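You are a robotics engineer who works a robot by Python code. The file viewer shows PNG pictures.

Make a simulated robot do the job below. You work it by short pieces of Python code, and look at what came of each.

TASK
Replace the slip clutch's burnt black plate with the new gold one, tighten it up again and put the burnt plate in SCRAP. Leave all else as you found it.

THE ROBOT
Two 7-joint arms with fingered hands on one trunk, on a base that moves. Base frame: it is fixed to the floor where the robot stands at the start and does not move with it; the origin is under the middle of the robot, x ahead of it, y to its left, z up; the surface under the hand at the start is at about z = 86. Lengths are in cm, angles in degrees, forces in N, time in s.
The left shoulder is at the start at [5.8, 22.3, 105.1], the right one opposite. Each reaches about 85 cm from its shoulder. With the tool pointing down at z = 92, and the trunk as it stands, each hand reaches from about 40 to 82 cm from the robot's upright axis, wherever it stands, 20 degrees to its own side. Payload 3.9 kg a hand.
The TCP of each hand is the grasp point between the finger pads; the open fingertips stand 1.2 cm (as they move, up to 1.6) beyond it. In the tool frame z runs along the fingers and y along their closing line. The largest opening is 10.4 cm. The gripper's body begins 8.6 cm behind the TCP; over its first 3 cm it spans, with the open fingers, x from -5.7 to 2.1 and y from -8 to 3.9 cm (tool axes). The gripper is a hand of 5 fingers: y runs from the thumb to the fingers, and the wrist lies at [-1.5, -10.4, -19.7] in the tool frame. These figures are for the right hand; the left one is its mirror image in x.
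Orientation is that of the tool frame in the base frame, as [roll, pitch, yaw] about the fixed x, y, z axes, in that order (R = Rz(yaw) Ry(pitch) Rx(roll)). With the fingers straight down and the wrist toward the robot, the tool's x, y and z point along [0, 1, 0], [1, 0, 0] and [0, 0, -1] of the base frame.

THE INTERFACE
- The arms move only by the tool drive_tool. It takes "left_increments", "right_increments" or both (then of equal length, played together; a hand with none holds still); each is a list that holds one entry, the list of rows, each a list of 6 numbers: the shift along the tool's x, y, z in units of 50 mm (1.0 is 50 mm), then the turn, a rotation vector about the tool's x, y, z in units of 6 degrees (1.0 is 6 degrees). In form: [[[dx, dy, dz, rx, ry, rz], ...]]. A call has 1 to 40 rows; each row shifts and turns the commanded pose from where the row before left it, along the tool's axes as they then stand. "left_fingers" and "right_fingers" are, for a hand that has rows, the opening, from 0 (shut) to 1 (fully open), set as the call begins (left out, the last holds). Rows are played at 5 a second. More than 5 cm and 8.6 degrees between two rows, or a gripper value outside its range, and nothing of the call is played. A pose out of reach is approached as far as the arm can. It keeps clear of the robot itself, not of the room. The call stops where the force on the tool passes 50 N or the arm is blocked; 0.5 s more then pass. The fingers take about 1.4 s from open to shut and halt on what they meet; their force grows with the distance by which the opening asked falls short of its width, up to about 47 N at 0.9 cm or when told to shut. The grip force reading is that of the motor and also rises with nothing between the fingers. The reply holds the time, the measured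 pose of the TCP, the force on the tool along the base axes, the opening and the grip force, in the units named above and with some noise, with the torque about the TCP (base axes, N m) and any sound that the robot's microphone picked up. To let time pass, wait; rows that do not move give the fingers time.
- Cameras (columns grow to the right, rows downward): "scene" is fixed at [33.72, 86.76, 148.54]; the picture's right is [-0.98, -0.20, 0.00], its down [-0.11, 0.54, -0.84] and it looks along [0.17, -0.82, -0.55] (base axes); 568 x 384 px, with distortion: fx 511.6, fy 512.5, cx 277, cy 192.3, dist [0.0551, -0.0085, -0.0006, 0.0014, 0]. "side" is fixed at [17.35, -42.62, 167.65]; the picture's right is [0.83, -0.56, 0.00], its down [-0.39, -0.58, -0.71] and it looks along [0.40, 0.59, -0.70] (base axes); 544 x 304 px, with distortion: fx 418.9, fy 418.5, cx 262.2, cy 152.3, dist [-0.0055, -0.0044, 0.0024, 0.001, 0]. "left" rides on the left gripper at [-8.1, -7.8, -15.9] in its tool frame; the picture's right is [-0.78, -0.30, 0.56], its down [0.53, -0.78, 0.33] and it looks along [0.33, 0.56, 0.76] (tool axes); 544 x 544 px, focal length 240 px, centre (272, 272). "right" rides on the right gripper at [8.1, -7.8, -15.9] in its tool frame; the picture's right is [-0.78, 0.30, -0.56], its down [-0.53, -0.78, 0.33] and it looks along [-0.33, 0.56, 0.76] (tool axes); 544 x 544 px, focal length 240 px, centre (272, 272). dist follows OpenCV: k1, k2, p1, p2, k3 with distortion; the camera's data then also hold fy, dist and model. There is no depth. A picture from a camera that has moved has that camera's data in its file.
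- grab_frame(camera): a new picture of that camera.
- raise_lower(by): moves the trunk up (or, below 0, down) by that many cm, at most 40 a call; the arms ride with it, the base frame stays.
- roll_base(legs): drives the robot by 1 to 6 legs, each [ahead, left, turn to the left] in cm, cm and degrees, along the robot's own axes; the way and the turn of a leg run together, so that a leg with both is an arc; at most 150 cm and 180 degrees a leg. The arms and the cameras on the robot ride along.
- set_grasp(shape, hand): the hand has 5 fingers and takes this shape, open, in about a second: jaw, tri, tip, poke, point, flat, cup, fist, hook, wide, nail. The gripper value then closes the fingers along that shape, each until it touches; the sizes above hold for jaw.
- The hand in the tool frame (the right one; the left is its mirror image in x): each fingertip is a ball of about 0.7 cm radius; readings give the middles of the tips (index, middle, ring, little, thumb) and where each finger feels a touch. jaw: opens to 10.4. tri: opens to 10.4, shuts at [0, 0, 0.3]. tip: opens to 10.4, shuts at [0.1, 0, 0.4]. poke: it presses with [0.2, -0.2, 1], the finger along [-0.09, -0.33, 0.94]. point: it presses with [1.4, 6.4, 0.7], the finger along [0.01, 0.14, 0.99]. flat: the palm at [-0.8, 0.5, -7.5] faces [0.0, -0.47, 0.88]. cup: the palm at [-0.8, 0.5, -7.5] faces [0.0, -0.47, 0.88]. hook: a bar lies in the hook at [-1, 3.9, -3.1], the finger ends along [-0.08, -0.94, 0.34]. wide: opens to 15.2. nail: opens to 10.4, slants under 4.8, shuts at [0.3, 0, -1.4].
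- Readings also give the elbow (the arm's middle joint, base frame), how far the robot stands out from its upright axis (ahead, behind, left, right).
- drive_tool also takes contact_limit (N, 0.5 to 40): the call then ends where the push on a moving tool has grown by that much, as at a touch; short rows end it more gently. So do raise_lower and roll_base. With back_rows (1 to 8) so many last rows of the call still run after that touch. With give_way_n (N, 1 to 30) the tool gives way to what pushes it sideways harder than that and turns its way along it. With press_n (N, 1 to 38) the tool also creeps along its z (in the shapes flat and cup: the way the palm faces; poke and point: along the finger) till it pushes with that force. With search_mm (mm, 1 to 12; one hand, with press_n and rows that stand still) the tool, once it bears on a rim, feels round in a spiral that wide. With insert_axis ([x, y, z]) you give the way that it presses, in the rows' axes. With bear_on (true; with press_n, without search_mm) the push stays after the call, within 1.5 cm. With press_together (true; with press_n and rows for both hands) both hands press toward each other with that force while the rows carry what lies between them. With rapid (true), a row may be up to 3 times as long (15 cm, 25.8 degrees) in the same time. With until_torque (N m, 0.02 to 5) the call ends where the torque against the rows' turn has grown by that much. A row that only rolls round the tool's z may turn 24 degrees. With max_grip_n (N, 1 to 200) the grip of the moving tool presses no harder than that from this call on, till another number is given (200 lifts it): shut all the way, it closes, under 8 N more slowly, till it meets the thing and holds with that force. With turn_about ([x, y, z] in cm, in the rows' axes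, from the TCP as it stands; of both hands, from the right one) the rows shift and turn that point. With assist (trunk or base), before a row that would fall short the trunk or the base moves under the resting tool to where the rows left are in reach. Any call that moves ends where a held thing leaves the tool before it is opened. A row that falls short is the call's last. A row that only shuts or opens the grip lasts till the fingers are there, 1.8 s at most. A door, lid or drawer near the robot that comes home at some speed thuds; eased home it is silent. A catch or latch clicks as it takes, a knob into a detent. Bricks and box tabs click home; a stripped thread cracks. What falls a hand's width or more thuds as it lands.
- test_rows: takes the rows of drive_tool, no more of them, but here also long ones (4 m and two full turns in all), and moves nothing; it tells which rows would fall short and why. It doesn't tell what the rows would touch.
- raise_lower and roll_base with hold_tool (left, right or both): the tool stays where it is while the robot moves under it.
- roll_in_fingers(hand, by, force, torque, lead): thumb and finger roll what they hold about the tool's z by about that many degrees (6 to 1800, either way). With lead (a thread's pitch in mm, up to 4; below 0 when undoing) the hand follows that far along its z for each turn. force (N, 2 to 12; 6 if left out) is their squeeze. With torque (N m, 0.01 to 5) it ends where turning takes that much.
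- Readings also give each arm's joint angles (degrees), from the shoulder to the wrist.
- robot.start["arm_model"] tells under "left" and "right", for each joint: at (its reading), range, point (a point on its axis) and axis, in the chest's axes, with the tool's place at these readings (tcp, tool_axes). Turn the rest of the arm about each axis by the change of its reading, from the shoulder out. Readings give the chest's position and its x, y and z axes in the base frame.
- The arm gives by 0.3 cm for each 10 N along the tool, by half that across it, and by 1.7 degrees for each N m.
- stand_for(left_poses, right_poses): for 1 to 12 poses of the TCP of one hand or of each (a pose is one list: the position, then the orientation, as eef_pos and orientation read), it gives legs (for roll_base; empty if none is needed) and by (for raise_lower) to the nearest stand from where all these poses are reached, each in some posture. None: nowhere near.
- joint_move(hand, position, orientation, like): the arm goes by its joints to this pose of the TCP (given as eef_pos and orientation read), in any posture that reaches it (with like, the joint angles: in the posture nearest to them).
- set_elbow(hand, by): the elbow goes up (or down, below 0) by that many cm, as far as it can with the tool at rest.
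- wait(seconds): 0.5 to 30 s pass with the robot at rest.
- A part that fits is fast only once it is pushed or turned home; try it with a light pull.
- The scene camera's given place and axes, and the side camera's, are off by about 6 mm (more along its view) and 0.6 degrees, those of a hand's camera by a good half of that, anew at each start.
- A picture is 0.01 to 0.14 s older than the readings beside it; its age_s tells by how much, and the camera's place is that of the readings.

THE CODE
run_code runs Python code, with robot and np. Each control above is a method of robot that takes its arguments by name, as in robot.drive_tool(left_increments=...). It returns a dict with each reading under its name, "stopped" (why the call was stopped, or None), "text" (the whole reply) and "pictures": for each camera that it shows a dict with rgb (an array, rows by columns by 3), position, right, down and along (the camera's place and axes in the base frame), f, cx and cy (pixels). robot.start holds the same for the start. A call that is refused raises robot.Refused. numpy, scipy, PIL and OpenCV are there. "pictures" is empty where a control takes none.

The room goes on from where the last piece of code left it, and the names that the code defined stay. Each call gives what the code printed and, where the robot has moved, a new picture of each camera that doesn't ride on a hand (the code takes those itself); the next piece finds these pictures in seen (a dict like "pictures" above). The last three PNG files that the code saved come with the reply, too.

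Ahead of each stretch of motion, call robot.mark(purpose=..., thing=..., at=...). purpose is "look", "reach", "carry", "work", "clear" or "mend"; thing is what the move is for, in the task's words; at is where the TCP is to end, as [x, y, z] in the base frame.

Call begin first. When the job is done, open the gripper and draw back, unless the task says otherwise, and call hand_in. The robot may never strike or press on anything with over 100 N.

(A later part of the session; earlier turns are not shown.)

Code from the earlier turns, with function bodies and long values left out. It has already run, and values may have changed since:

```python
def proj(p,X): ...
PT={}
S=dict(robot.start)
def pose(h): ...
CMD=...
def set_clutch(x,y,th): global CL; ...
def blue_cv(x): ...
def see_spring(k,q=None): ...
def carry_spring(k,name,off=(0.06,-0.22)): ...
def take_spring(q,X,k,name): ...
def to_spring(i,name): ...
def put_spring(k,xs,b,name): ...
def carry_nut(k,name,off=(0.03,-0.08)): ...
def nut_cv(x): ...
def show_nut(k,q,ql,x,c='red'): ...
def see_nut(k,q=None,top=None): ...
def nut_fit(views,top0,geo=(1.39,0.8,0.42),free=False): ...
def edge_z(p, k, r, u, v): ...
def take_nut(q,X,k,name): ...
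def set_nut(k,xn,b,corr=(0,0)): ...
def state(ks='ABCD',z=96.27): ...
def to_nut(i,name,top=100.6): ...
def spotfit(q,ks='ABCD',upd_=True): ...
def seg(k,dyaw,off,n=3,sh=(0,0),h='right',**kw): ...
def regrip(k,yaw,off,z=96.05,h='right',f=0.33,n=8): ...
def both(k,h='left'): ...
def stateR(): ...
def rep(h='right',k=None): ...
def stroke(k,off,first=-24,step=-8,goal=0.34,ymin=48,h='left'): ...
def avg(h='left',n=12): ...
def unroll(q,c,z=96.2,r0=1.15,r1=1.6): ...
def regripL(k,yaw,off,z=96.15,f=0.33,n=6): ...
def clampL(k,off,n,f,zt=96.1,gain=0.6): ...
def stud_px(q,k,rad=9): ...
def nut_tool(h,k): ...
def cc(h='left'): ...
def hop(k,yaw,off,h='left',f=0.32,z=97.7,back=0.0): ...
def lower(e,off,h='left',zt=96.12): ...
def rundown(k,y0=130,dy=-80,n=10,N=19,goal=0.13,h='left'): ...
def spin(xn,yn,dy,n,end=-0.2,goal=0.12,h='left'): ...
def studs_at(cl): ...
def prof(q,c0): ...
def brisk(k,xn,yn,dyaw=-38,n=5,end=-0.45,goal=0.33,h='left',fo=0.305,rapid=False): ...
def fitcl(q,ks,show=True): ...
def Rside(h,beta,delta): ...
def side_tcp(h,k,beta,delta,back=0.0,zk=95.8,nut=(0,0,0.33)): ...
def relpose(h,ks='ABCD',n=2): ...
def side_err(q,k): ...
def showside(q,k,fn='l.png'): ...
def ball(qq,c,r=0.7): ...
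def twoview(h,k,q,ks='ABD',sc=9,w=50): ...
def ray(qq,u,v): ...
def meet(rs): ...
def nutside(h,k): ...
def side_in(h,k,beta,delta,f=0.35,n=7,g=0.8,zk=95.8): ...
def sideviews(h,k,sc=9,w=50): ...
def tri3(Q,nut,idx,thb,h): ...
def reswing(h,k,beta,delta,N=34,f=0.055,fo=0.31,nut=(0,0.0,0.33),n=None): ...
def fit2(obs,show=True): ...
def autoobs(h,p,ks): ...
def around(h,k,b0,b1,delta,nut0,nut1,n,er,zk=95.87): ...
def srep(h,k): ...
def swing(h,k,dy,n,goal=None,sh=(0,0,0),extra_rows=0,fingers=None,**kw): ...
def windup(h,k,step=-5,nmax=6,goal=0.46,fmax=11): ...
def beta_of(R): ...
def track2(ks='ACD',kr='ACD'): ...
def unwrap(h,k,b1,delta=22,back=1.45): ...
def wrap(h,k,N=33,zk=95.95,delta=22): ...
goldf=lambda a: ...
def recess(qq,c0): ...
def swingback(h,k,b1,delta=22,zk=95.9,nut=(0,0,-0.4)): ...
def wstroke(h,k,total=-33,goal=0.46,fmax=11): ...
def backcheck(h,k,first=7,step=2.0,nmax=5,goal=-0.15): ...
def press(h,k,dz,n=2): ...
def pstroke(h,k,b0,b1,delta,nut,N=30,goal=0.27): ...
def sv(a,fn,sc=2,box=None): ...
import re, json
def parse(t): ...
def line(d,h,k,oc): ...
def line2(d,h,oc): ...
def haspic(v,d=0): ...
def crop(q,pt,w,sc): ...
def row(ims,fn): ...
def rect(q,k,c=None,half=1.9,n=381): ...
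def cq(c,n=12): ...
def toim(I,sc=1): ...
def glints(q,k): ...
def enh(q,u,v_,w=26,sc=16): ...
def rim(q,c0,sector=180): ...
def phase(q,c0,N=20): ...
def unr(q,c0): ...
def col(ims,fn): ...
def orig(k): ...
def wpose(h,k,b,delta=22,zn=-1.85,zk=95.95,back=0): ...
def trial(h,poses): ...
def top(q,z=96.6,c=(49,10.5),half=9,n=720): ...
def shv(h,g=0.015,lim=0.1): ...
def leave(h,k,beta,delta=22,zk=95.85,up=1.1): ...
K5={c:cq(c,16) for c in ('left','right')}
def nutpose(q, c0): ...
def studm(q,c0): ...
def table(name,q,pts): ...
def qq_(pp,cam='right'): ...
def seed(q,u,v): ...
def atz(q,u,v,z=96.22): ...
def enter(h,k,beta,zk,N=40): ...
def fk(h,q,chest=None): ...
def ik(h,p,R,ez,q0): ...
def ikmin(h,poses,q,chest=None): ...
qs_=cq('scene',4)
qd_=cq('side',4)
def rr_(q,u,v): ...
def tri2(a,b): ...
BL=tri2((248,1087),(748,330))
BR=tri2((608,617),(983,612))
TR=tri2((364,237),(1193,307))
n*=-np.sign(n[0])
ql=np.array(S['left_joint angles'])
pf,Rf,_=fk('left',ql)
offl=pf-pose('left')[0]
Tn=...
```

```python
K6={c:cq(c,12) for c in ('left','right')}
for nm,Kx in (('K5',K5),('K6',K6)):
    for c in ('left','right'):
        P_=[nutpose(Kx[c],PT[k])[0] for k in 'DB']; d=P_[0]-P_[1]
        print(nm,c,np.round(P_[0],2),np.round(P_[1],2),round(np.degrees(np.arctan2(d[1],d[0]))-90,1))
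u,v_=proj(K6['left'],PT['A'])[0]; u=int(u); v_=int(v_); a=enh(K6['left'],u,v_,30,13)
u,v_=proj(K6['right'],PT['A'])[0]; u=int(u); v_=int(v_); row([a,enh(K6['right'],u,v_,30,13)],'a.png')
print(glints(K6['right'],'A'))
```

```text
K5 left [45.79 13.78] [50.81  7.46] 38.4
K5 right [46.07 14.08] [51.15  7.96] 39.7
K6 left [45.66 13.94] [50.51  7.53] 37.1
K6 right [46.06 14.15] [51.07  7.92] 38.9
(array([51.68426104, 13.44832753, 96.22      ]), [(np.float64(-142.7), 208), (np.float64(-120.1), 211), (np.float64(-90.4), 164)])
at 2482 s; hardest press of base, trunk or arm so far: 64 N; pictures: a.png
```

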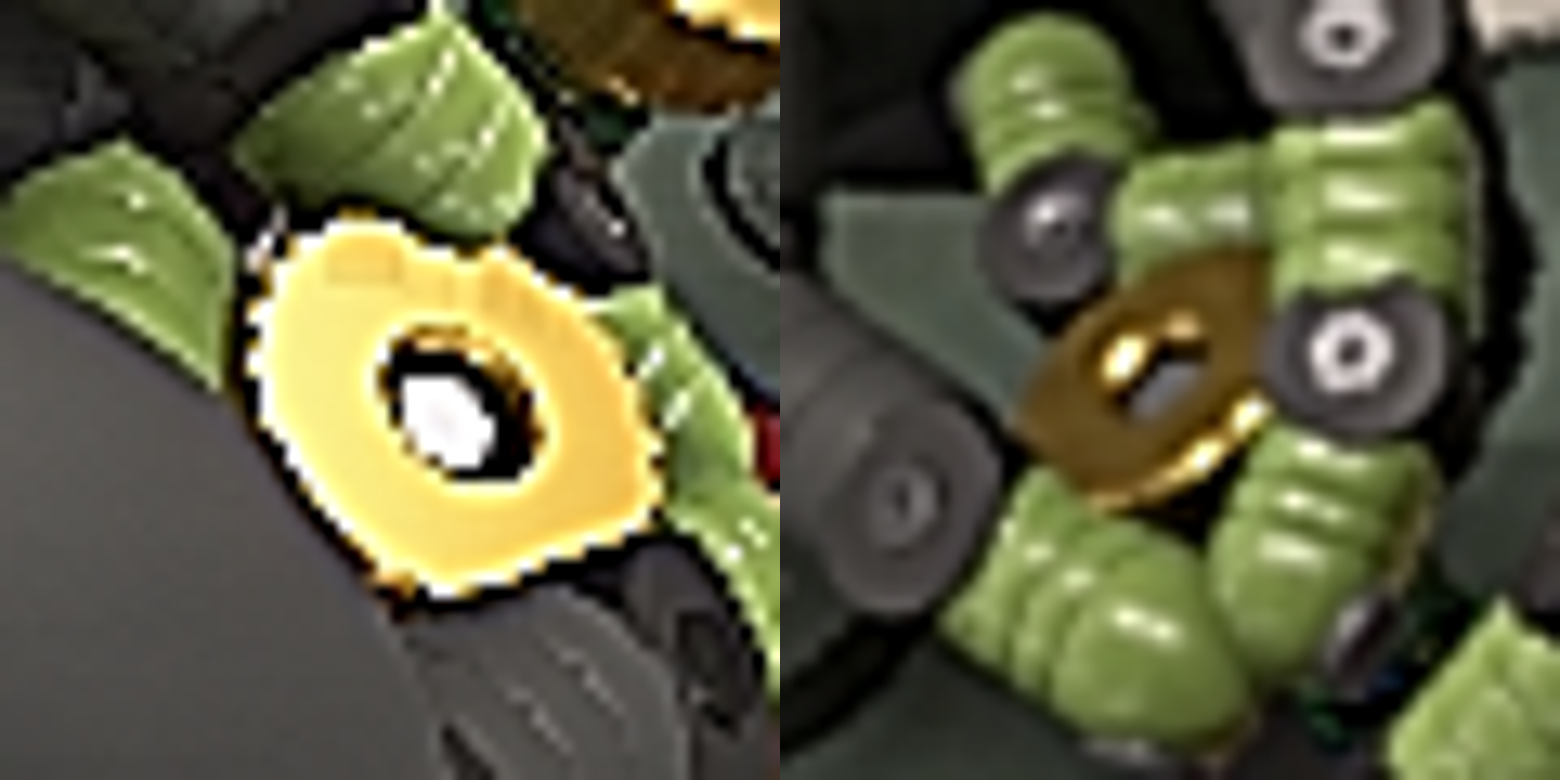

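```python
seqL=[K6['left']]; seqR=[K6['right']]
for i in range(2):
    r,Tn,F=swing('left','A',-3.5,1,sh=shv('left',0.018,0.12),extra_rows=2)
    seqL.append(cq('left',10)); seqR.append(cq('right',10)); print(glints(seqR[-1],'A')[1], S['right_force'])
    if r['stopped'] or Tn>0.46 or np.linalg.norm(F)>11: break
u,v_=proj(K6['left'],PT['A'])[0]; u=int(u); v_=int(v_); row([enh(q,u,v_,22,13) for q in seqL],'a.png')
u,v_=proj(K6['right'],PT['A'])[0]; u=int(u); v_=int(v_); row([enh(q,u,v_,18,16) for q in seqR],'b.png')
```

```text
left t 2482.7 pos [49.88, 12.51, 95.16] ori [-178.7, 68.2, 29.9] F [-4.2, 0.7, -3.0] T [-0.12, 0.14, 0.33] gap 1.25 grip 40.6 stopped None
    err [-0.13 -0.12  0.12]
    ['hardest press of base, trunk or arm so far: 64 N', 'stops so far: 1']
  >> beta -151.5 Tnut 0.28 Ftool [ 1.6 -2.6  4.2] g 40.6 tips [-0.32, 0.28, 0.0] [-0.26, -0.88, 0.03] touch [[-0.17, 1.22, -1.51], [0.69, 0.31, -3.32], -, -, [-0.26, -1.14, -1.45]] nut [ 0.09  0.09 -1.94]
[(np.float64(-167.1), 134), (np.float64(-145.5), 190), (np.float64(-126.3), 208), (np.float64(-93.2), 154)] [-1.4, 4.2, 0.1]
left t 2483.5 pos [49.87, 12.44, 95.16] ori [-178.8, 68.3, 25.9] F [-1.7, -2.1, 0.0] T [-0.04, 0.01, 0.21] gap 1.25 grip 39.9 stopped None
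    err [-0.01 -0.31  0.15]
    ['hardest press of base, trunk or arm so far: 64 N', 'stops so far: 1']
  >> beta -155.4 Tnut 0.23 Ftool [-0.9  1.2  2.2] g 39.9 tips [-0.32, 0.28, 0.0] [-0.26, -0.88, 0.03] touch [[-0.16, 1.2, -1.45], [0.73, 0.38, -3.28], -, -, [-0.2, -1.08, -1.38]] nut [ 0.1  -0.09 -1.98]
[(np.float64(-151.1), 169), (np.float64(-131.5), 202), (np.float64(-100.7), 162)] [-1.7, 4.7, 0.6]
at 2484 s; hardest press of base, trunk or arm so far: 64 N; pictures: scene, side, a.png, b.png
```

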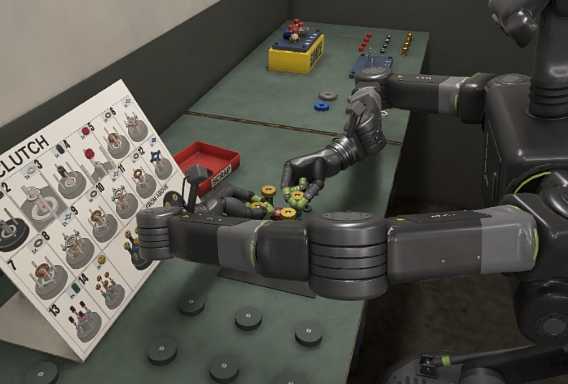

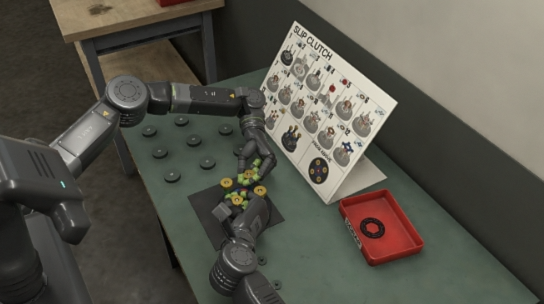

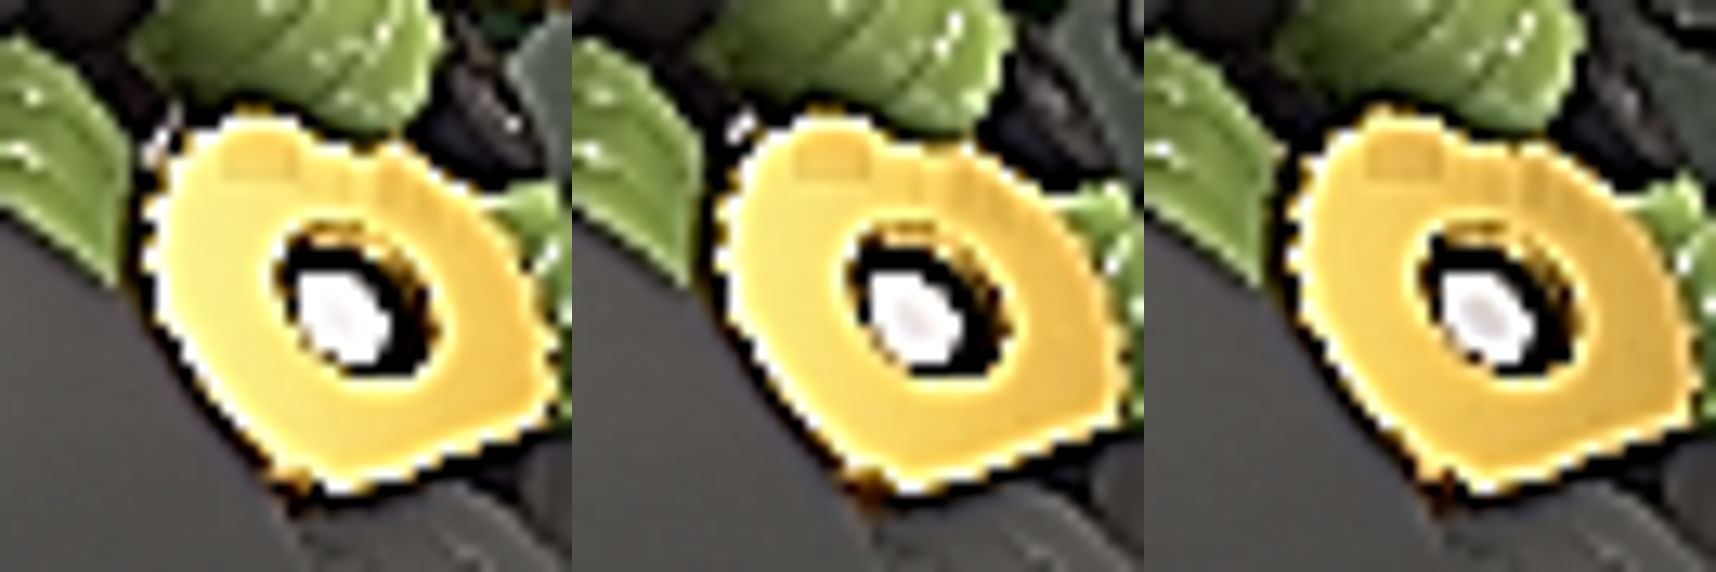

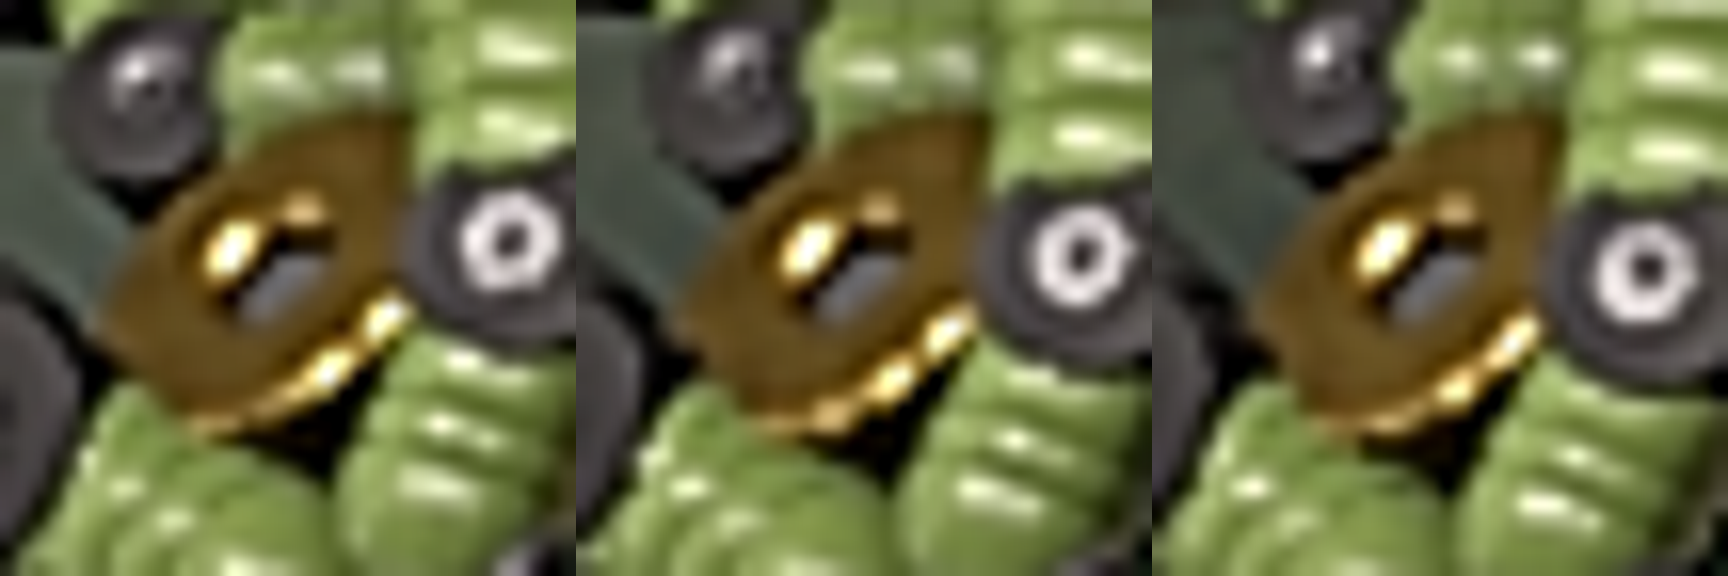

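```python
ql=np.array(S['left_joint angles']); pf,Rf,_=fk('left',ql); offl=pf-pose('left')[0]
bs=(-160,-166,-172)
for b,o in zip(bs,ikmin('left',[(wpose('left','A',b,22,zk=95.72)[0]+offl,wpose('left','A',b,22)[1]) for b in bs],ql.copy())):
    t,R1,pts_=fk('left',o[0]); box=[t+R1@np.array([x,y,z]) for x in (-2.4,5.8) for y,z in ((6.5,-5),(6.5,-9),(3.9,-12),(-8,-12))]
    print(b,o,'wrist to board',np.round([(p-BR)@n for p in pts_[4:]],1),'hand',np.round([(p-BR)@n for p in box],1))
for i in range(3):
    r,Tn,F=swing('left','A',-3.7,1,sh=shv('left',0.018,0.12),extra_rows=1); print(S['right_force'],S['right_torque'])
    if r['stopped'] or Tn>0.42 or np.linalg.norm(F)>11: break
```

```text
-160 (array([ 108.,   28., -120.,   52.,    2.,   97.,  148.]), np.float64(108.6)) wrist to board [32.  12.5 13.7] hand [17.  14.9 14.2 18.7 10.9  8.7  8.1 12.6]
-166 (array([ 106.,   24., -120.,   44.,    2.,  105.,  146.]), np.float64(107.9)) wrist to board [30.6 11.  12.5] hand [17.2 14.9 14.  17.6 10.9  8.6  7.7 11.4]
-172 (array([ 104.,   19., -120.,   36.,    1.,  114.,  144.]), np.float64(106.9)) wrist to board [29.1  9.6 11.5] hand [17.9 15.5 14.2 16.7 11.7  9.2  7.9 10.4]
left t 2484.4 pos [49.78, 12.69, 95.18] ori [-178.8, 68.3, 22.2] F [-1.8, -0.3, 0.0] T [-0.06, 0.08, 0.3] gap 1.25 grip 40.1 stopped None
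    err [-0.05 -0.17  0.17]
    ['hardest press of base, trunk or arm so far: 64 N', 'stops so far: 1']
  >> beta -159.1 Tnut 0.29 Ftool [-0.7 -0.4  1.7] g 40.1 tips [-0.32, 0.28, 0.0] [-0.26, -0.88, 0.03] touch [[-0.31, 1.11, -1.48], [0.7, 0.35, -3.31], -, -, [-0.22, -1.16, -1.41]] nut [ 0.11  0.05 -1.95]
[-1.1, 3.6, 0.5] [-0.07, -0.1, -0.09]
left t 2485.0 pos [49.8, 12.8, 95.1] ori [-178.5, 68.2, 18.9] F [-2.2, -0.3, -1.3] T [-0.11, 0.05, 0.31] gap 1.26 grip 39.7 stopped None
    err [ 0.01 -0.17  0.09]
    ['hardest press of base, trunk or arm so far: 64 N', 'stops so far: 1']
  >> beta -162.7 Tnut 0.30 Ftool [ 0.4 -0.4  2.5] g 39.7 tips [-0.32, 0.28, 0.0] [-0.26, -0.88, 0.03] touch [[-0.17, 1.17, -1.53], [0.72, 0.33, -3.33], -, -, [-0.33, -1.08, -1.39]] nut [ 0.02  0.04 -1.94]
[-1.0, 4.4, 0.0] [-0.09, -0.04, -0.03]
left t 2485.6 pos [49.6, 12.92, 95.21] ori [-178.7, 68.1, 15.2] F [0.6, 0.3, -3.1] T [-0.06, 0.16, 0.3] gap 1.25 grip 40.3 stopped None
    err [-0.12 -0.15  0.22]
    ['hardest press of base, trunk or arm so far: 64 N', 'stops so far: 1']
  >> beta -166.2 Tnut 0.30 Ftool [ 3.1 -0.1  0.5] g 40.3 tips [-0.32, 0.28, 0.0] [-0.26, -0.88, 0.03] touch [[-0.15, 1.2, -1.33], [0.77, 0.49, -3.23], -, -, [-0.23, -1.21, -1.51]] nut [ 0.19  0.09 -2.05]
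[-2.5, 4.6, 0.9] [-0.07, -0.05, -0.1]
at 2486 s; hardest press of base, trunk or arm so far: 64 N; pictures: scene, side
```

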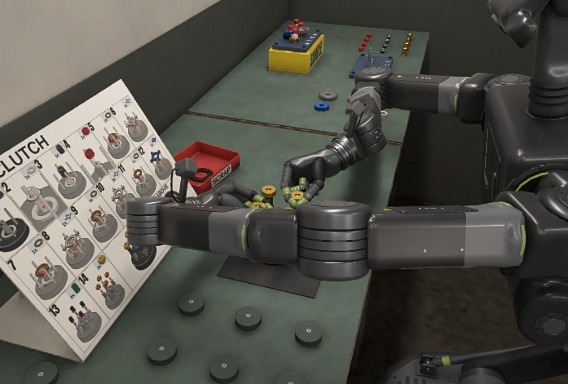

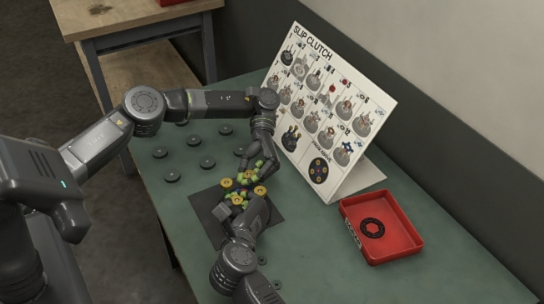

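```python
OC=np.array([0.25,0,-1.9]); r,Tn,F=swing('left','A',4.5,1,extra_rows=1)
OC=np.array([-0.25,0,-1.85])
robot.mark(purpose='mend',thing='slip clutch nut C: steeper grip',at=[45.4,10.1,95.2])
unwrap('right','C',88,delta=26); print(S['right_elbow'],S['right_joint angles'])
Kq={c:cq(c,4) for c in ('left','right')}
print([np.round(nutpose(Kq[c],PT['C'])[0],2) for c in ('left','right')],np.round(PT['C'],2),np.round(nutside('right','C'),2))
Q=sideviews('right','C',7,60)
```

```text
left t 2486.3 pos [49.75, 12.84, 95.21] ori [-178.2, 68.3, 19.4] F [1.5, 0.2, -1.0] T [-0.09, 0.12, -0.02] gap 1.25 grip 40.2 stopped None
    err [-0.01 -0.09  0.22]
    ['hardest press of base, trunk or arm so far: 64 N', 'stops so far: 1']
  >> beta -162.5 Tnut -0.02 Ftool [ 1.5  0.3 -1. ] g 40.2 tips [-0.32, 0.28, 0.0] [-0.26, -0.88, 0.03] touch [[-0.19, 1.26, -1.53], [0.65, 0.32, -3.31], -, -, [-0.25, -1.17, -1.5]] nut [ 0.13  0.1  -1.93]
right t 2488.0 pos [45.53, 8.78, 95.94] ori [179.6, -64.2, 88.3] F [0.7, -0.9, 0.4] T [0.02, -0.03, -0.01] gap 3.04 grip 0.1 stopped None
    err [ 0.13 -0.18  0.05]
    ['hardest press of base, trunk or arm so far: 64 N', 'stops so far: 1']
    tips [0.15, 2.39, 0.44] [-0.04, -2.48, 0.32] touch [] []
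[33.62, -39.55, 101.45] [91.4, 35.2, -85.6, 128.1, -154.9, 49.9, -40.2]
[array([45.26,  8.12]), array([45.49,  7.95])] [45.33  8.26 96.1 ] [-0.36 -0.19 -0.42]
at 2488 s; hardest press of base, trunk or arm so far: 64 N; pictures: scene, side, l.png, r.png
```

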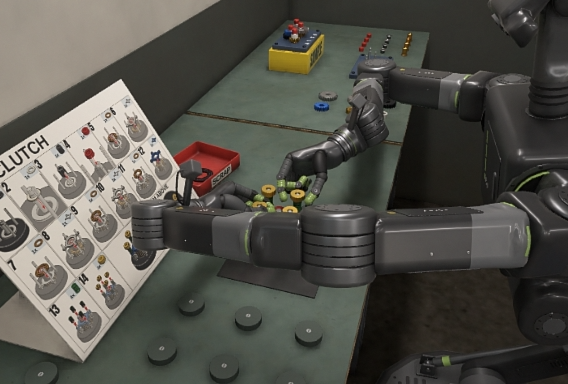

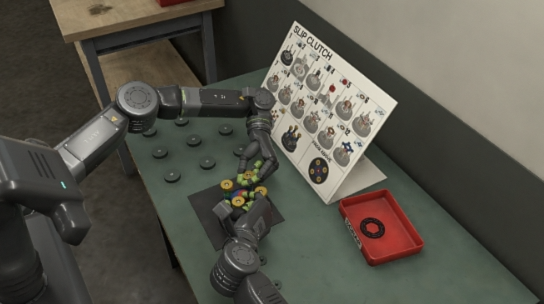

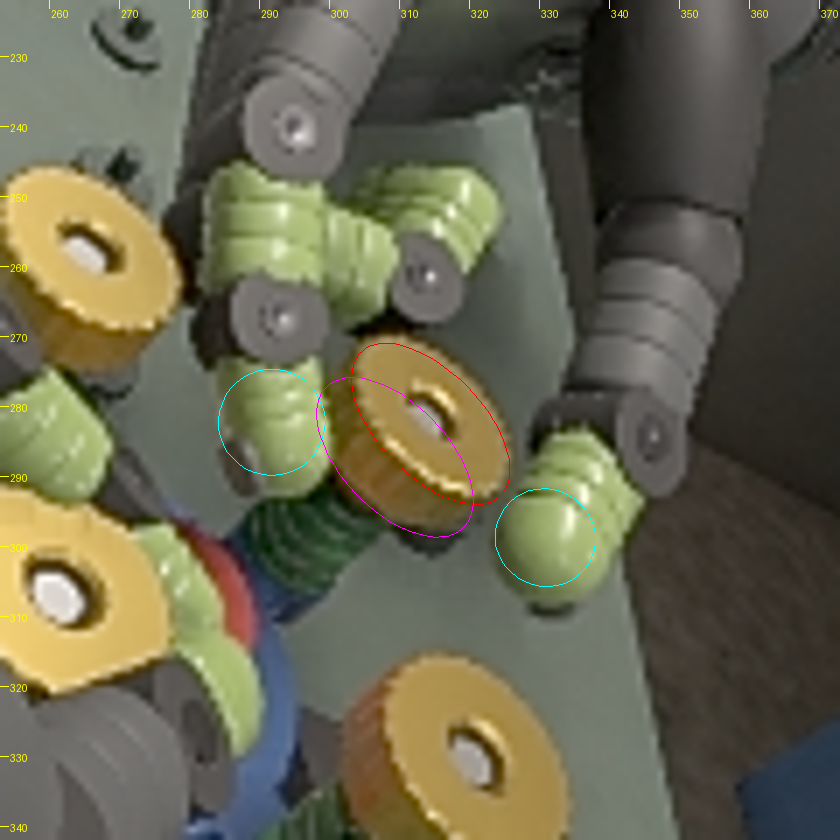

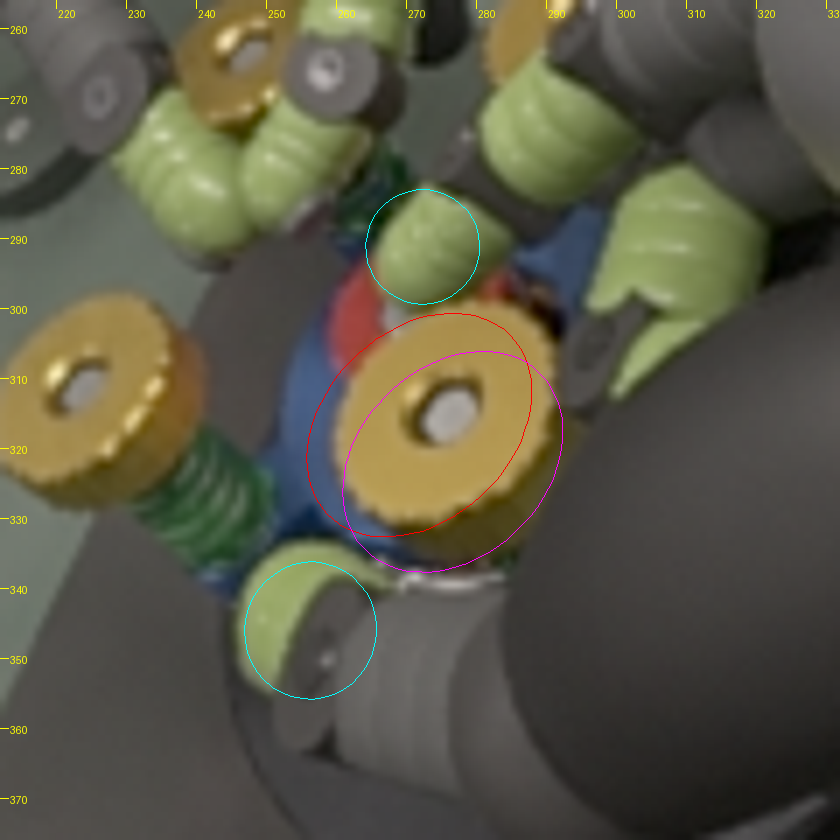

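```python
est={c:{k:nutpose(Kq[c],PT[k])[0] for k in ks} for c,ks in (('left','BCD'),('right','CD'))}
print({c:{k:np.round(v,2) for k,v in d.items()} for c,d in est.items()})
track2('BCD','CD'); print({k:np.round(PT[k][:2],2) for k in 'ABCD'}); print(np.round(nutside('right','C'),2),np.round(nutside('left','A'),2))
```

```text
{'left': {'B': array([50.83,  7.62]), 'C': array([45.26,  8.12]), 'D': array([45.73, 13.71])}, 'right': {'C': array([45.49,  7.95]), 'D': array([45.87, 13.52])}}
clutch [48.37 10.58 40.75] cam [-0.05 -0.09 -0.03  0.05 -0.02 -0.   -0.07  0.07 -0.03 -0.03 -0.04  0.  ] cost 1.7
    moved [ 0.56 -2.88  1.55]
{'A': array([51.41, 13.19]), 'B': array([50.99,  7.55]), 'C': array([45.34,  7.97]), 'D': array([45.76, 13.61])}
[-0.48 -0.16 -0.68] [ 0.12  0.02 -2.09]
at 2488 s; hardest press of base, trunk or arm so far: 64 N; pictures: none, as the robot has not moved
```

```python
def quiet_extra(r):
    ex=[l for l in r['text'].split('\n') if not re.match(r'(clock|left_|right_|left joints|right joints|trunk|robot x|stands|chest|hardest|stops so far)',l)]
    if ex: print('   ',ex)
extra=quiet_extra
set_clutch(48.40,10.55,40.7)
robot.mark(purpose='work',thing='slip clutch nut C: tighten',at=[45.5,9.6,95.2])
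Tn,F=wrap('right','C',N=40,zk=95.82,delta=26); print(S['right_elbow'],S['right_joint angles'])
for i in range(3):
    if Tn>0.2 or S['right_joint angles'][4]<-160.5: break
    r,Tn,F=swing('right','C',-2.5,1,sh=shv('right',0.018,0.12),extra_rows=1); print(S['right_elbow'],S['right_joint angles'])
    if r['stopped']: break
```

```text
nut before [-0.49 -0.13 -0.7 ]
right t 2489.3 pos [45.54, 9.4, 95.27] ori [179.6, -64.3, 88.3] F [2.4, -1.6, -0.1] T [0.0, 0.01, 0.05] gap 1.38 grip 10.2 stopped None
    err [ 0.19 -0.26  0.04]
right t 2490.3 pos [45.5, 9.82, 95.14] ori [179.6, -64.3, 88.8] F [2.1, 0.2, -0.5] T [0.03, -0.03, 0.23] gap 1.29 grip 40.4 stopped None
    err [ 0.15  0.02 -0.02]
  >> beta 88.4 Tnut 0.19 Ftool [-0.3  2.1  0.5] g 40.4 tips [0.33, 0.31, 0.01] [0.24, -0.89, 0.1] touch [[0.22, 0.88, -0.98], [-0.74, 0.36, -3.19], -, -, [0.16, -1.11, -1.23]] nut [-0.22 -0.08 -1.98]
[33.73, -38.8, 101.22] [90.9, 33.4, -86.8, 127.1, -157.0, 49.8, -38.9]
right t 2490.9 pos [45.61, 9.77, 95.21] ori [179.7, -64.1, 86.1] F [3.2, 1.6, -1.4] T [0.06, -0.05, 0.34] gap 1.28 grip 39.6 stopped None
    err [ 0.18 -0.02  0.05]
  >> beta 85.8 Tnut 0.29 Ftool [-0.5  3.1  2.3] g 39.6 tips [0.33, 0.31, 0.01] [0.2, -1.04, 0.07] touch [[0.22, 0.85, -0.9], [-0.7, 0.41, -3.13], -, -, [0.08, -1.2, -1.24]] nut [-0.27 -0.11 -1.91]
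[34.26, -37.96, 100.58] [90.3, 32.4, -86.3, 127.9, -158.6, 54.0, -37.1]
at 2491 s; hardest press of base, trunk or arm so far: 64 N; pictures: scene, side
```

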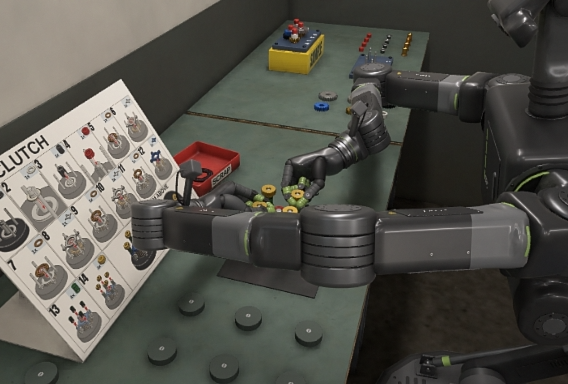

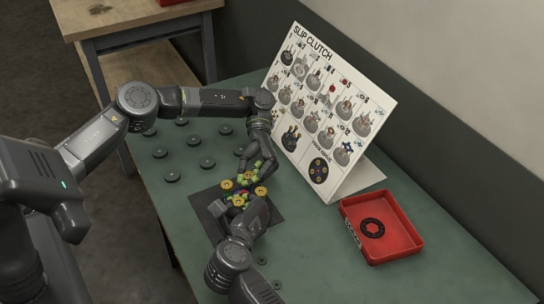

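```python
def tq(h,oc):
    p,R=pose(h); return (np.array(S[h+'_torque'])-np.cross(R@np.array(oc)/100,S[h+'_force']))[2]
r,Tn,F=swing('right','C',-2.3,1,sh=shv('right',0.018,0.12),extra_rows=2); print(S['right_elbow'],S['right_joint angles'])
if Tn>0.36 and not r['stopped']:
    OC=np.array([0.25,0,-1.9])
    robot.mark(purpose='mend',thing='slip clutch nut A: back it off to even the plate',at=[50.8,11.6,95.2])
    for i in range(6):
        r,Tn,F=swing('left','A',8,2,sh=shv('left',0.018,0.12),extra_rows=1); Tc=tq('right',(-0.25,0,-1.85)); print('        C torque %.2f'%Tc,S['right_force'])
        if r['stopped'] or np.linalg.norm(F)>11 or Tc<0.12: break
```

```text
right t 2491.6 pos [45.58, 9.74, 95.09] ori [180.0, -64.3, 83.8] F [3.8, 0.8, 0.7] T [0.01, 0.0, 0.3] gap 1.29 grip 39.1 stopped None
    err [ 0.03 -0.04 -0.07]
  >> beta 83.8 Tnut 0.23 Ftool [1.2 3.7 0.8] g 39.1 tips [0.33, 0.31, 0.01] [0.16, -0.9, 0.08] touch [[0.21, 0.88, -0.84], [-0.71, 0.32, -3.19], -, -, [0.09, -1.16, -1.17]] nut [-0.15 -0.02 -1.94]
[34.35, -37.41, 100.34] [89.8, 31.5, -85.9, 128.5, -159.8, 57.2, -35.8]
at 2492 s; hardest press of base, trunk or arm so far: 64 N; pictures: scene, side
```

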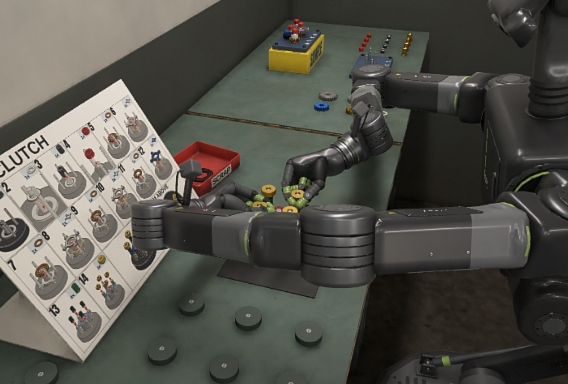

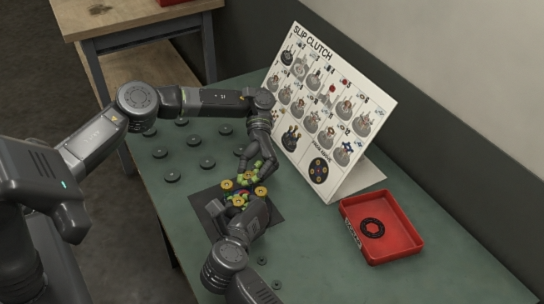

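```python
OC=np.array([0.25,0,-1.9])
robot.mark(purpose='work',thing='slip clutch nut A: check that it holds',at=[49.8,12.7,95.2])
for i in range(3):
    r,Tn,F=swing('left','A',2.7,1,sh=shv('left',0.015,0.1),extra_rows=2); Tc=tq('right',(-0.25,0,-1.85)); print('        C torque %.2f'%Tc,S['right_force'])
    if r['stopped'] or np.linalg.norm(F)>11 or Tn<-0.2: break
```

```text
left t 2492.3 pos [49.58, 12.5, 95.1] ori [-178.2, 68.0, 21.9] F [-2.2, -3.4, 0.0] T [-0.04, 0.02, -0.09] gap 1.25 grip 39.8 stopped None
    err [-0.14 -0.32  0.14]
  >> beta -160.0 Tnut -0.04 Ftool [-1.2  2.4  3. ] g 39.8 tips [-0.32, 0.28, 0.0] [-0.26, -0.88, 0.03] touch [[-0.27, 1.31, -1.64], [0.73, 0.31, -3.3], -, -, [-0.17, -1.13, -1.46]] nut [ 0.09  0.01 -2.09]
        C torque 0.24 [4.4, 1.8, -0.5]
left t 2493.0 pos [49.54, 12.46, 95.26] ori [-178.5, 68.1, 24.2] F [1.4, -3.8, -0.6] T [0.0, -0.01, -0.27] gap 1.25 grip 39.8 stopped None
    err [-0.17 -0.27  0.32]
  >> beta -157.4 Tnut -0.19 Ftool [0.5 4.1 0.4] g 39.8 tips [-0.32, 0.28, 0.0] [-0.18, -0.8, 0.01] touch [[-0.31, 1.46, -1.62], [0.67, 0.36, -3.3], -, -, [-0.2, -1.11, -1.55]] nut [ 0.25  0.08 -2.07]
        C torque 0.24 [3.2, 2.0, 0.3]
left t 2493.7 pos [49.65, 12.32, 95.14] ori [-178.8, 67.8, 26.3] F [0.7, -2.2, -0.3] T [0.05, 0.02, -0.28] gap 1.25 grip 40.4 stopped None
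    err [-0.13 -0.27  0.2 ]
  >> beta -155.0 Tnut -0.24 Ftool [0.1 2.3 0.4] g 40.4 tips [-0.32, 0.28, 0.0] [-0.18, -0.8, 0.01] touch [[-0.36, 1.39, -1.73], [0.7, 0.43, -3.26], -, -, [-0.19, -1.08, -1.37]] nut [ 0.13 -0.01 -2.07]
        C torque 0.23 [4.1, 1.9, -0.5]
at 2494 s; hardest press of base, trunk or arm so far: 64 N; pictures: scene, side
```

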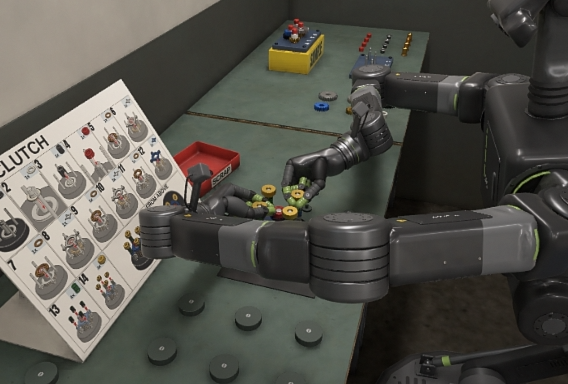

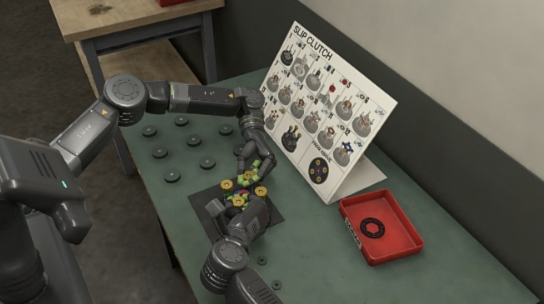

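```python
robot.mark(purpose='work',thing='slip clutch nut A: tighten',at=[49.6,12.95,95.2])
r,Tn,F=swing('left','A',-12.5,3,sh=shv('left',0.015,0.1),extra_rows=1); print('        C torque %.2f'%tq('right',(-0.25,0,-1.85)))
r,Tn,F=swing('left','A',3.5,1,extra_rows=0)
OC=np.array([-0.25,0,-1.85])
robot.mark(purpose='work',thing='slip clutch nut C: tighten',at=[45.75,9.75,95.15])
for i in range(2):
    r,Tn,F=swing('right','C',-2.2,1,sh=shv('right',0.018,0.12),extra_rows=2); print(S['right_elbow'],S['right_joint angles'])
    if r['stopped'] or S['right_joint angles'][4]<-161.6 or S['right_elbow'][2]<98: break
```

```text
left t 2494.7 pos [49.45, 12.9, 95.17] ori [-178.4, 67.9, 15.2] F [-2.7, -1.7, 0.5] T [-0.04, -0.05, 0.31] gap 1.25 grip 40.2 stopped None
    err [-0.19 -0.07  0.23]
  >> beta -166.5 Tnut 0.33 Ftool [-1.6  1.   2.6] g 40.2 tips [-0.32, 0.28, 0.0] [-0.32, -0.66, 0.06] touch [[-0.25, 1.26, -1.51], [0.75, 0.58, -3.15], -, -, [-0.16, -1.09, -1.5]] nut [ 0.16  0.21 -2.08]
        C torque 0.23
left t 2495.3 pos [49.59, 12.72, 95.2] ori [-178.9, 67.9, 18.1] F [1.4, -3.4, 0.2] T [-0.02, -0.01, -0.05] gap 1.26 grip 39.5 stopped None
    err [-0.08 -0.14  0.26]
  >> beta -163.1 Tnut 0.02 Ftool [-0.1  3.7 -0.4] g 39.5 tips [-0.32, 0.28, 0.0] [-0.32, -0.66, 0.06] touch [[-0.2, 1.28, -1.66], [0.68, 0.42, -3.34], -, -, [-0.22, -1.12, -1.52]] nut [ 0.15  0.12 -1.98]
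right t 2496.0 pos [45.79, 9.79, 95.14] ori [-179.8, -64.1, 81.2] F [1.3, 2.8, 0.1] T [0.03, -0.03, 0.25] gap 1.23 grip 40.1 stopped None
    err [ 0.11 -0.02  0.  ]
  >> beta 81.4 Tnut 0.23 Ftool [1.4 0.9 2.6] g 40.1 tips [0.33, 0.31, 0.01] [0.24, -1.01, -0.01] touch [[0.09, 0.8, -0.89], [-0.77, 0.4, -3.19], -, -, [0.17, -1.21, -1.25]] nut [-0.23 -0.14 -1.99]
[34.46, -36.81, 100.36] [89.5, 30.1, -85.6, 129.1, -160.8, 61.5, -34.2]
right t 2496.7 pos [45.78, 9.71, 95.1] ori [-179.9, -64.2, 79.1] F [3.3, 0.6, 1.2] T [-0.03, 0.02, 0.31] gap 1.22 grip 40.2 stopped None
    err [ 0.02 -0.13 -0.01]
  >> beta 79.2 Tnut 0.25 Ftool [1.6 3.1 0.6] g 40.2 tips [0.18, 0.2, 0.17] [0.24, -1.01, -0.01] touch [[0.18, 0.76, -0.89], [-0.77, 0.38, -3.24], -, -, [0.08, -1.16, -1.14]] nut [-0.16 -0.07 -1.94]
[34.69, -36.61, 99.97] [89.0, 29.0, -85.5, 129.6, -162.3, 64.8, -32.8]
at 2497 s; hardest press of base, trunk or arm so far: 64 N; pictures: scene, side
```

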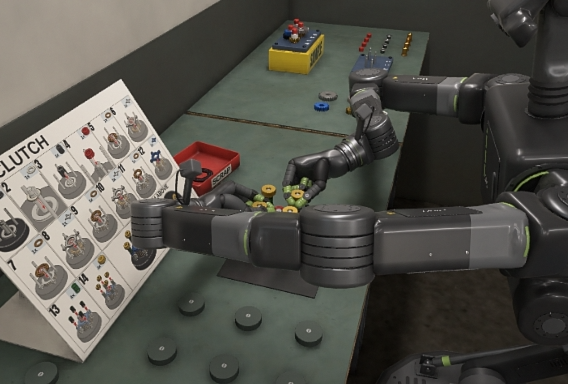

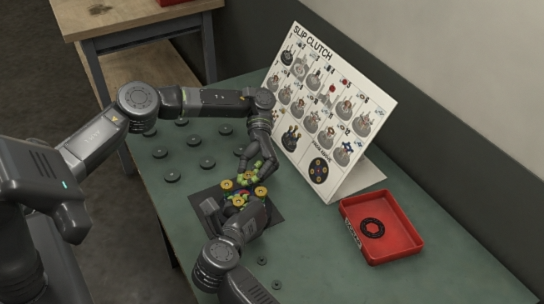

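```python
K7={c:cq(c,20) for c in ('left','right')}
a=table('left',K7['left'],{k:PT[k] for k in 'BD'}); b=table('right',K7['right'],{k:PT[k] for k in 'D'})
a2=table('K6left',K6['left'],{k:PT[k] for k in 'BD'})
row(a+b+a2,'a.png')
row([crop(K7['left'],[48.4,10.5,94],75,6),crop(K7['right'],[48.4,10.5,94],75,6)],'b.png')
```

```text
left B c [50.59  7.54] r 1.40 k 1.43 cen -0.223 far -0.003 near -0.437 lat 0.03 area 0.207  d(far) 0.220  d(len) 0.243
left D c [45.48 13.7 ] r 1.39 k 1.29 cen -0.146 far 0.123 near -0.400 lat 0.00 area 0.256  d(far) 0.144  d(len) 0.198
right D c [45.78 13.6 ] r 1.38 k 1.25 cen -0.144 far 0.133 near -0.417 lat 0.04 area 0.288  d(far) 0.142  d(len) 0.184
K6left B c [50.51  7.53] r 1.38 k 1.46 cen -0.253 far -0.028 near -0.463 lat 0.01 area 0.218  d(far) 0.231  d(len) 0.236
K6left D c [45.66 13.94] r 1.40 k 1.20 cen -0.145 far 0.132 near -0.427 lat -0.04 area 0.268  d(far) 0.149  d(len) 0.185
at 2497 s; hardest press of base, trunk or arm so far: 64 N; pictures: a.png, b.png
```

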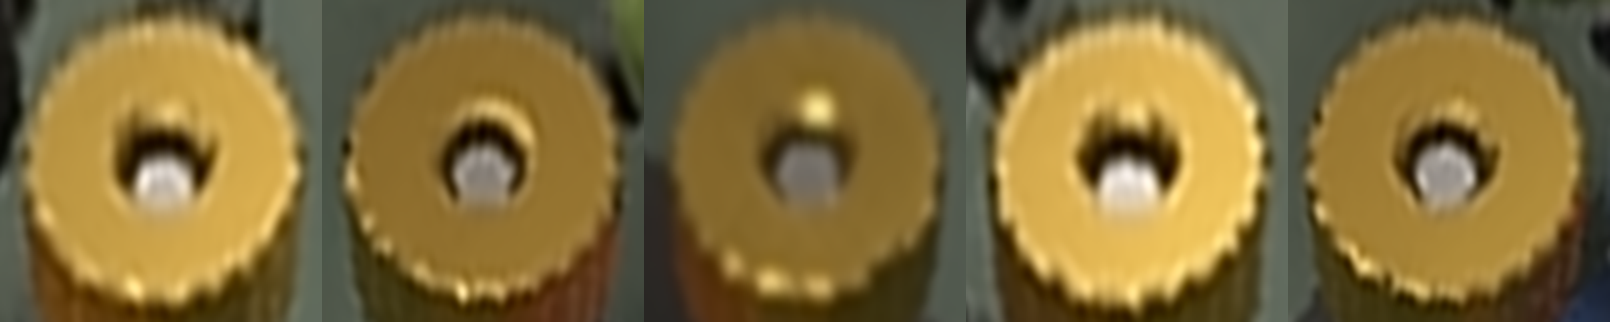

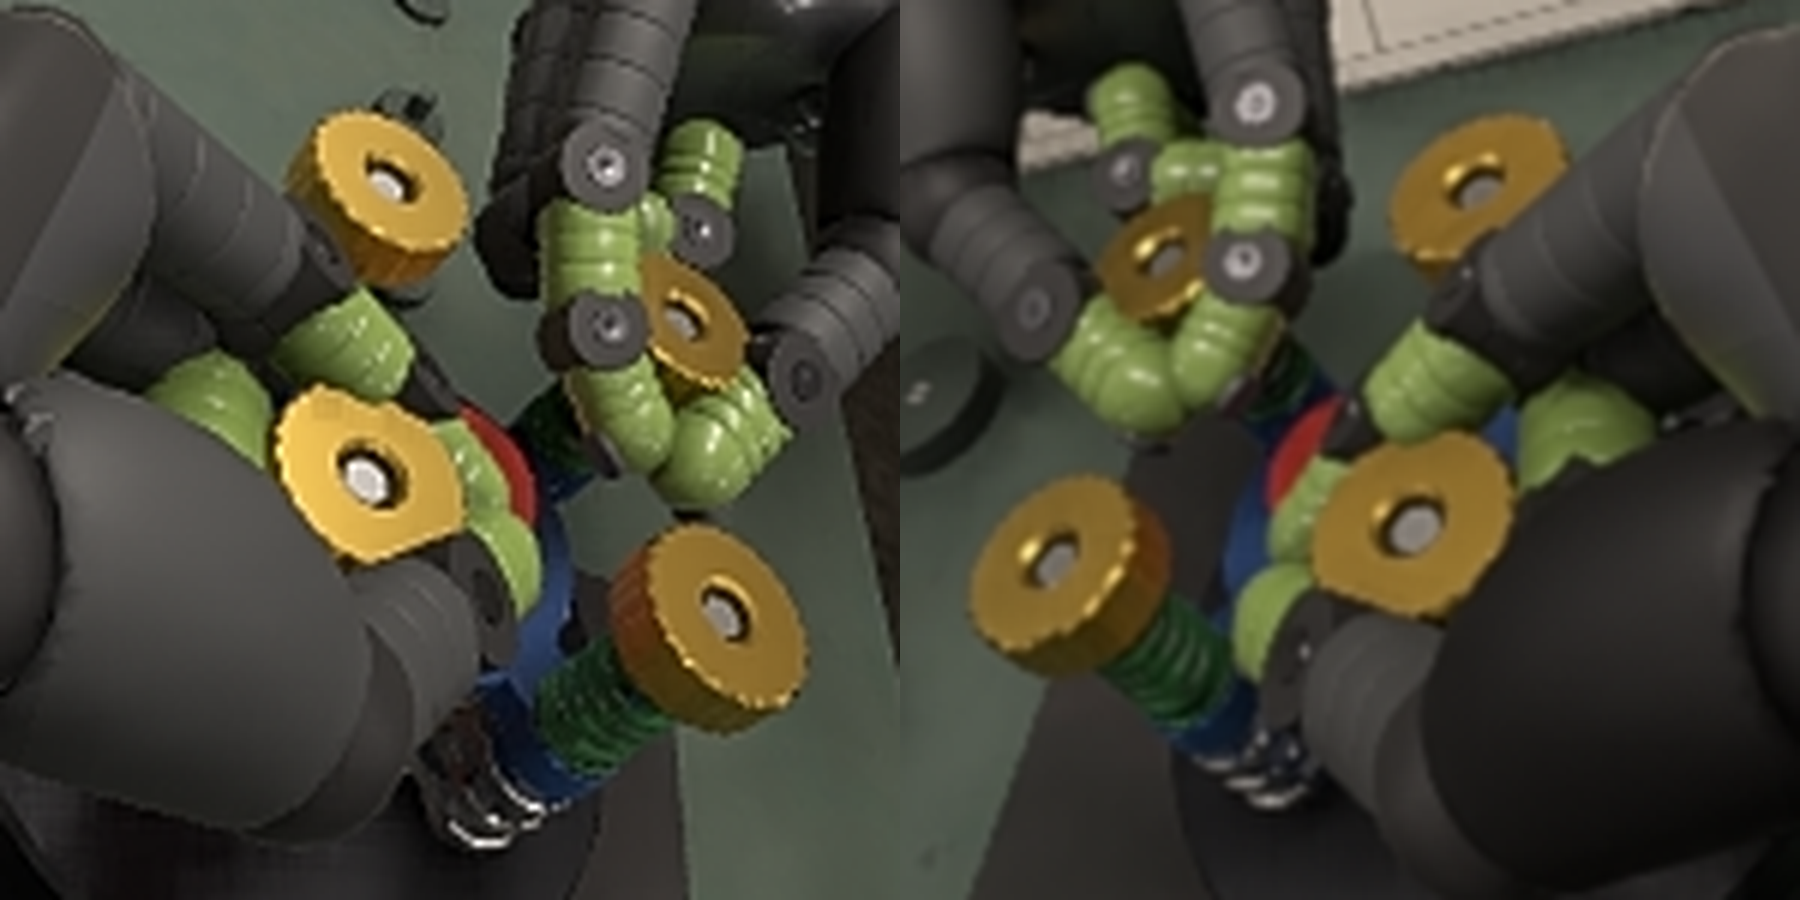

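```python
OC=np.array([-0.25,0,-1.85])
r,Tn,F=swing('right','C',2.5,1)
ps=leave('right','B',129,zk=95.8); print(trial('right',ps)[:60])
q0=np.array(S['right_joint angles']); pf,Rf,_=fk('right',q0); off=pf-pose('right')[0]
print([(o[0][4],o[1]) for o in ikmin('right',[(p+off,R) for p,R in ps],q0.copy())])
```

```text
right t 2497.3 pos [45.7, 9.73, 95.09] ori [-179.8, -64.2, 81.3] F [2.7, 4.0, 0.3] T [0.05, -0.03, 0.2] gap 1.17 grip 40.5 stopped None
    err [ 0.02 -0.13 -0.02]
  >> beta 81.5 Tnut 0.16 Ftool [2.2 2.1 3.8] g 40.5 tips [0.18, 0.2, 0.17] [0.16, -0.84, -0.08] touch [[0.18, 0.92, -1.01], [-0.69, 0.22, -3.13], -, -, [0.06, -1.23, -1.32]] nut [-0.15 -0.06 -1.95]
every row is in reach
right fingertips at the last pose, as 
[(np.float64(-160.0), np.float64(100.5)), (np.float64(-159.0), np.float64(100.7)), (np.float64(-158.0), np.float64(100.9)), (np.float64(-157.0), np.float64(101.4)), (np.float64(-155.0), np.float64(101.8)), (np.float64(-150.0), np.float64(102.8)), (np.float64(-141.0), np.float64(104.0)), (np.float64(-128.0), np.float64(106.3)), (np.float64(-100.0), np.float64(114.9)), (np.float64(-82.0), np.float64(128.3)), (np.float64(-91.0), np.float64(126.4)), (np.float64(-98.0), np.float64(124.0)), (np.float64(-98.0), np.float64(123.1)), (np.float64(-98.0), np.float64(123.0))]
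at 2497 s; hardest press of base, trunk or arm so far: 64 N; pictures: scene, side
```

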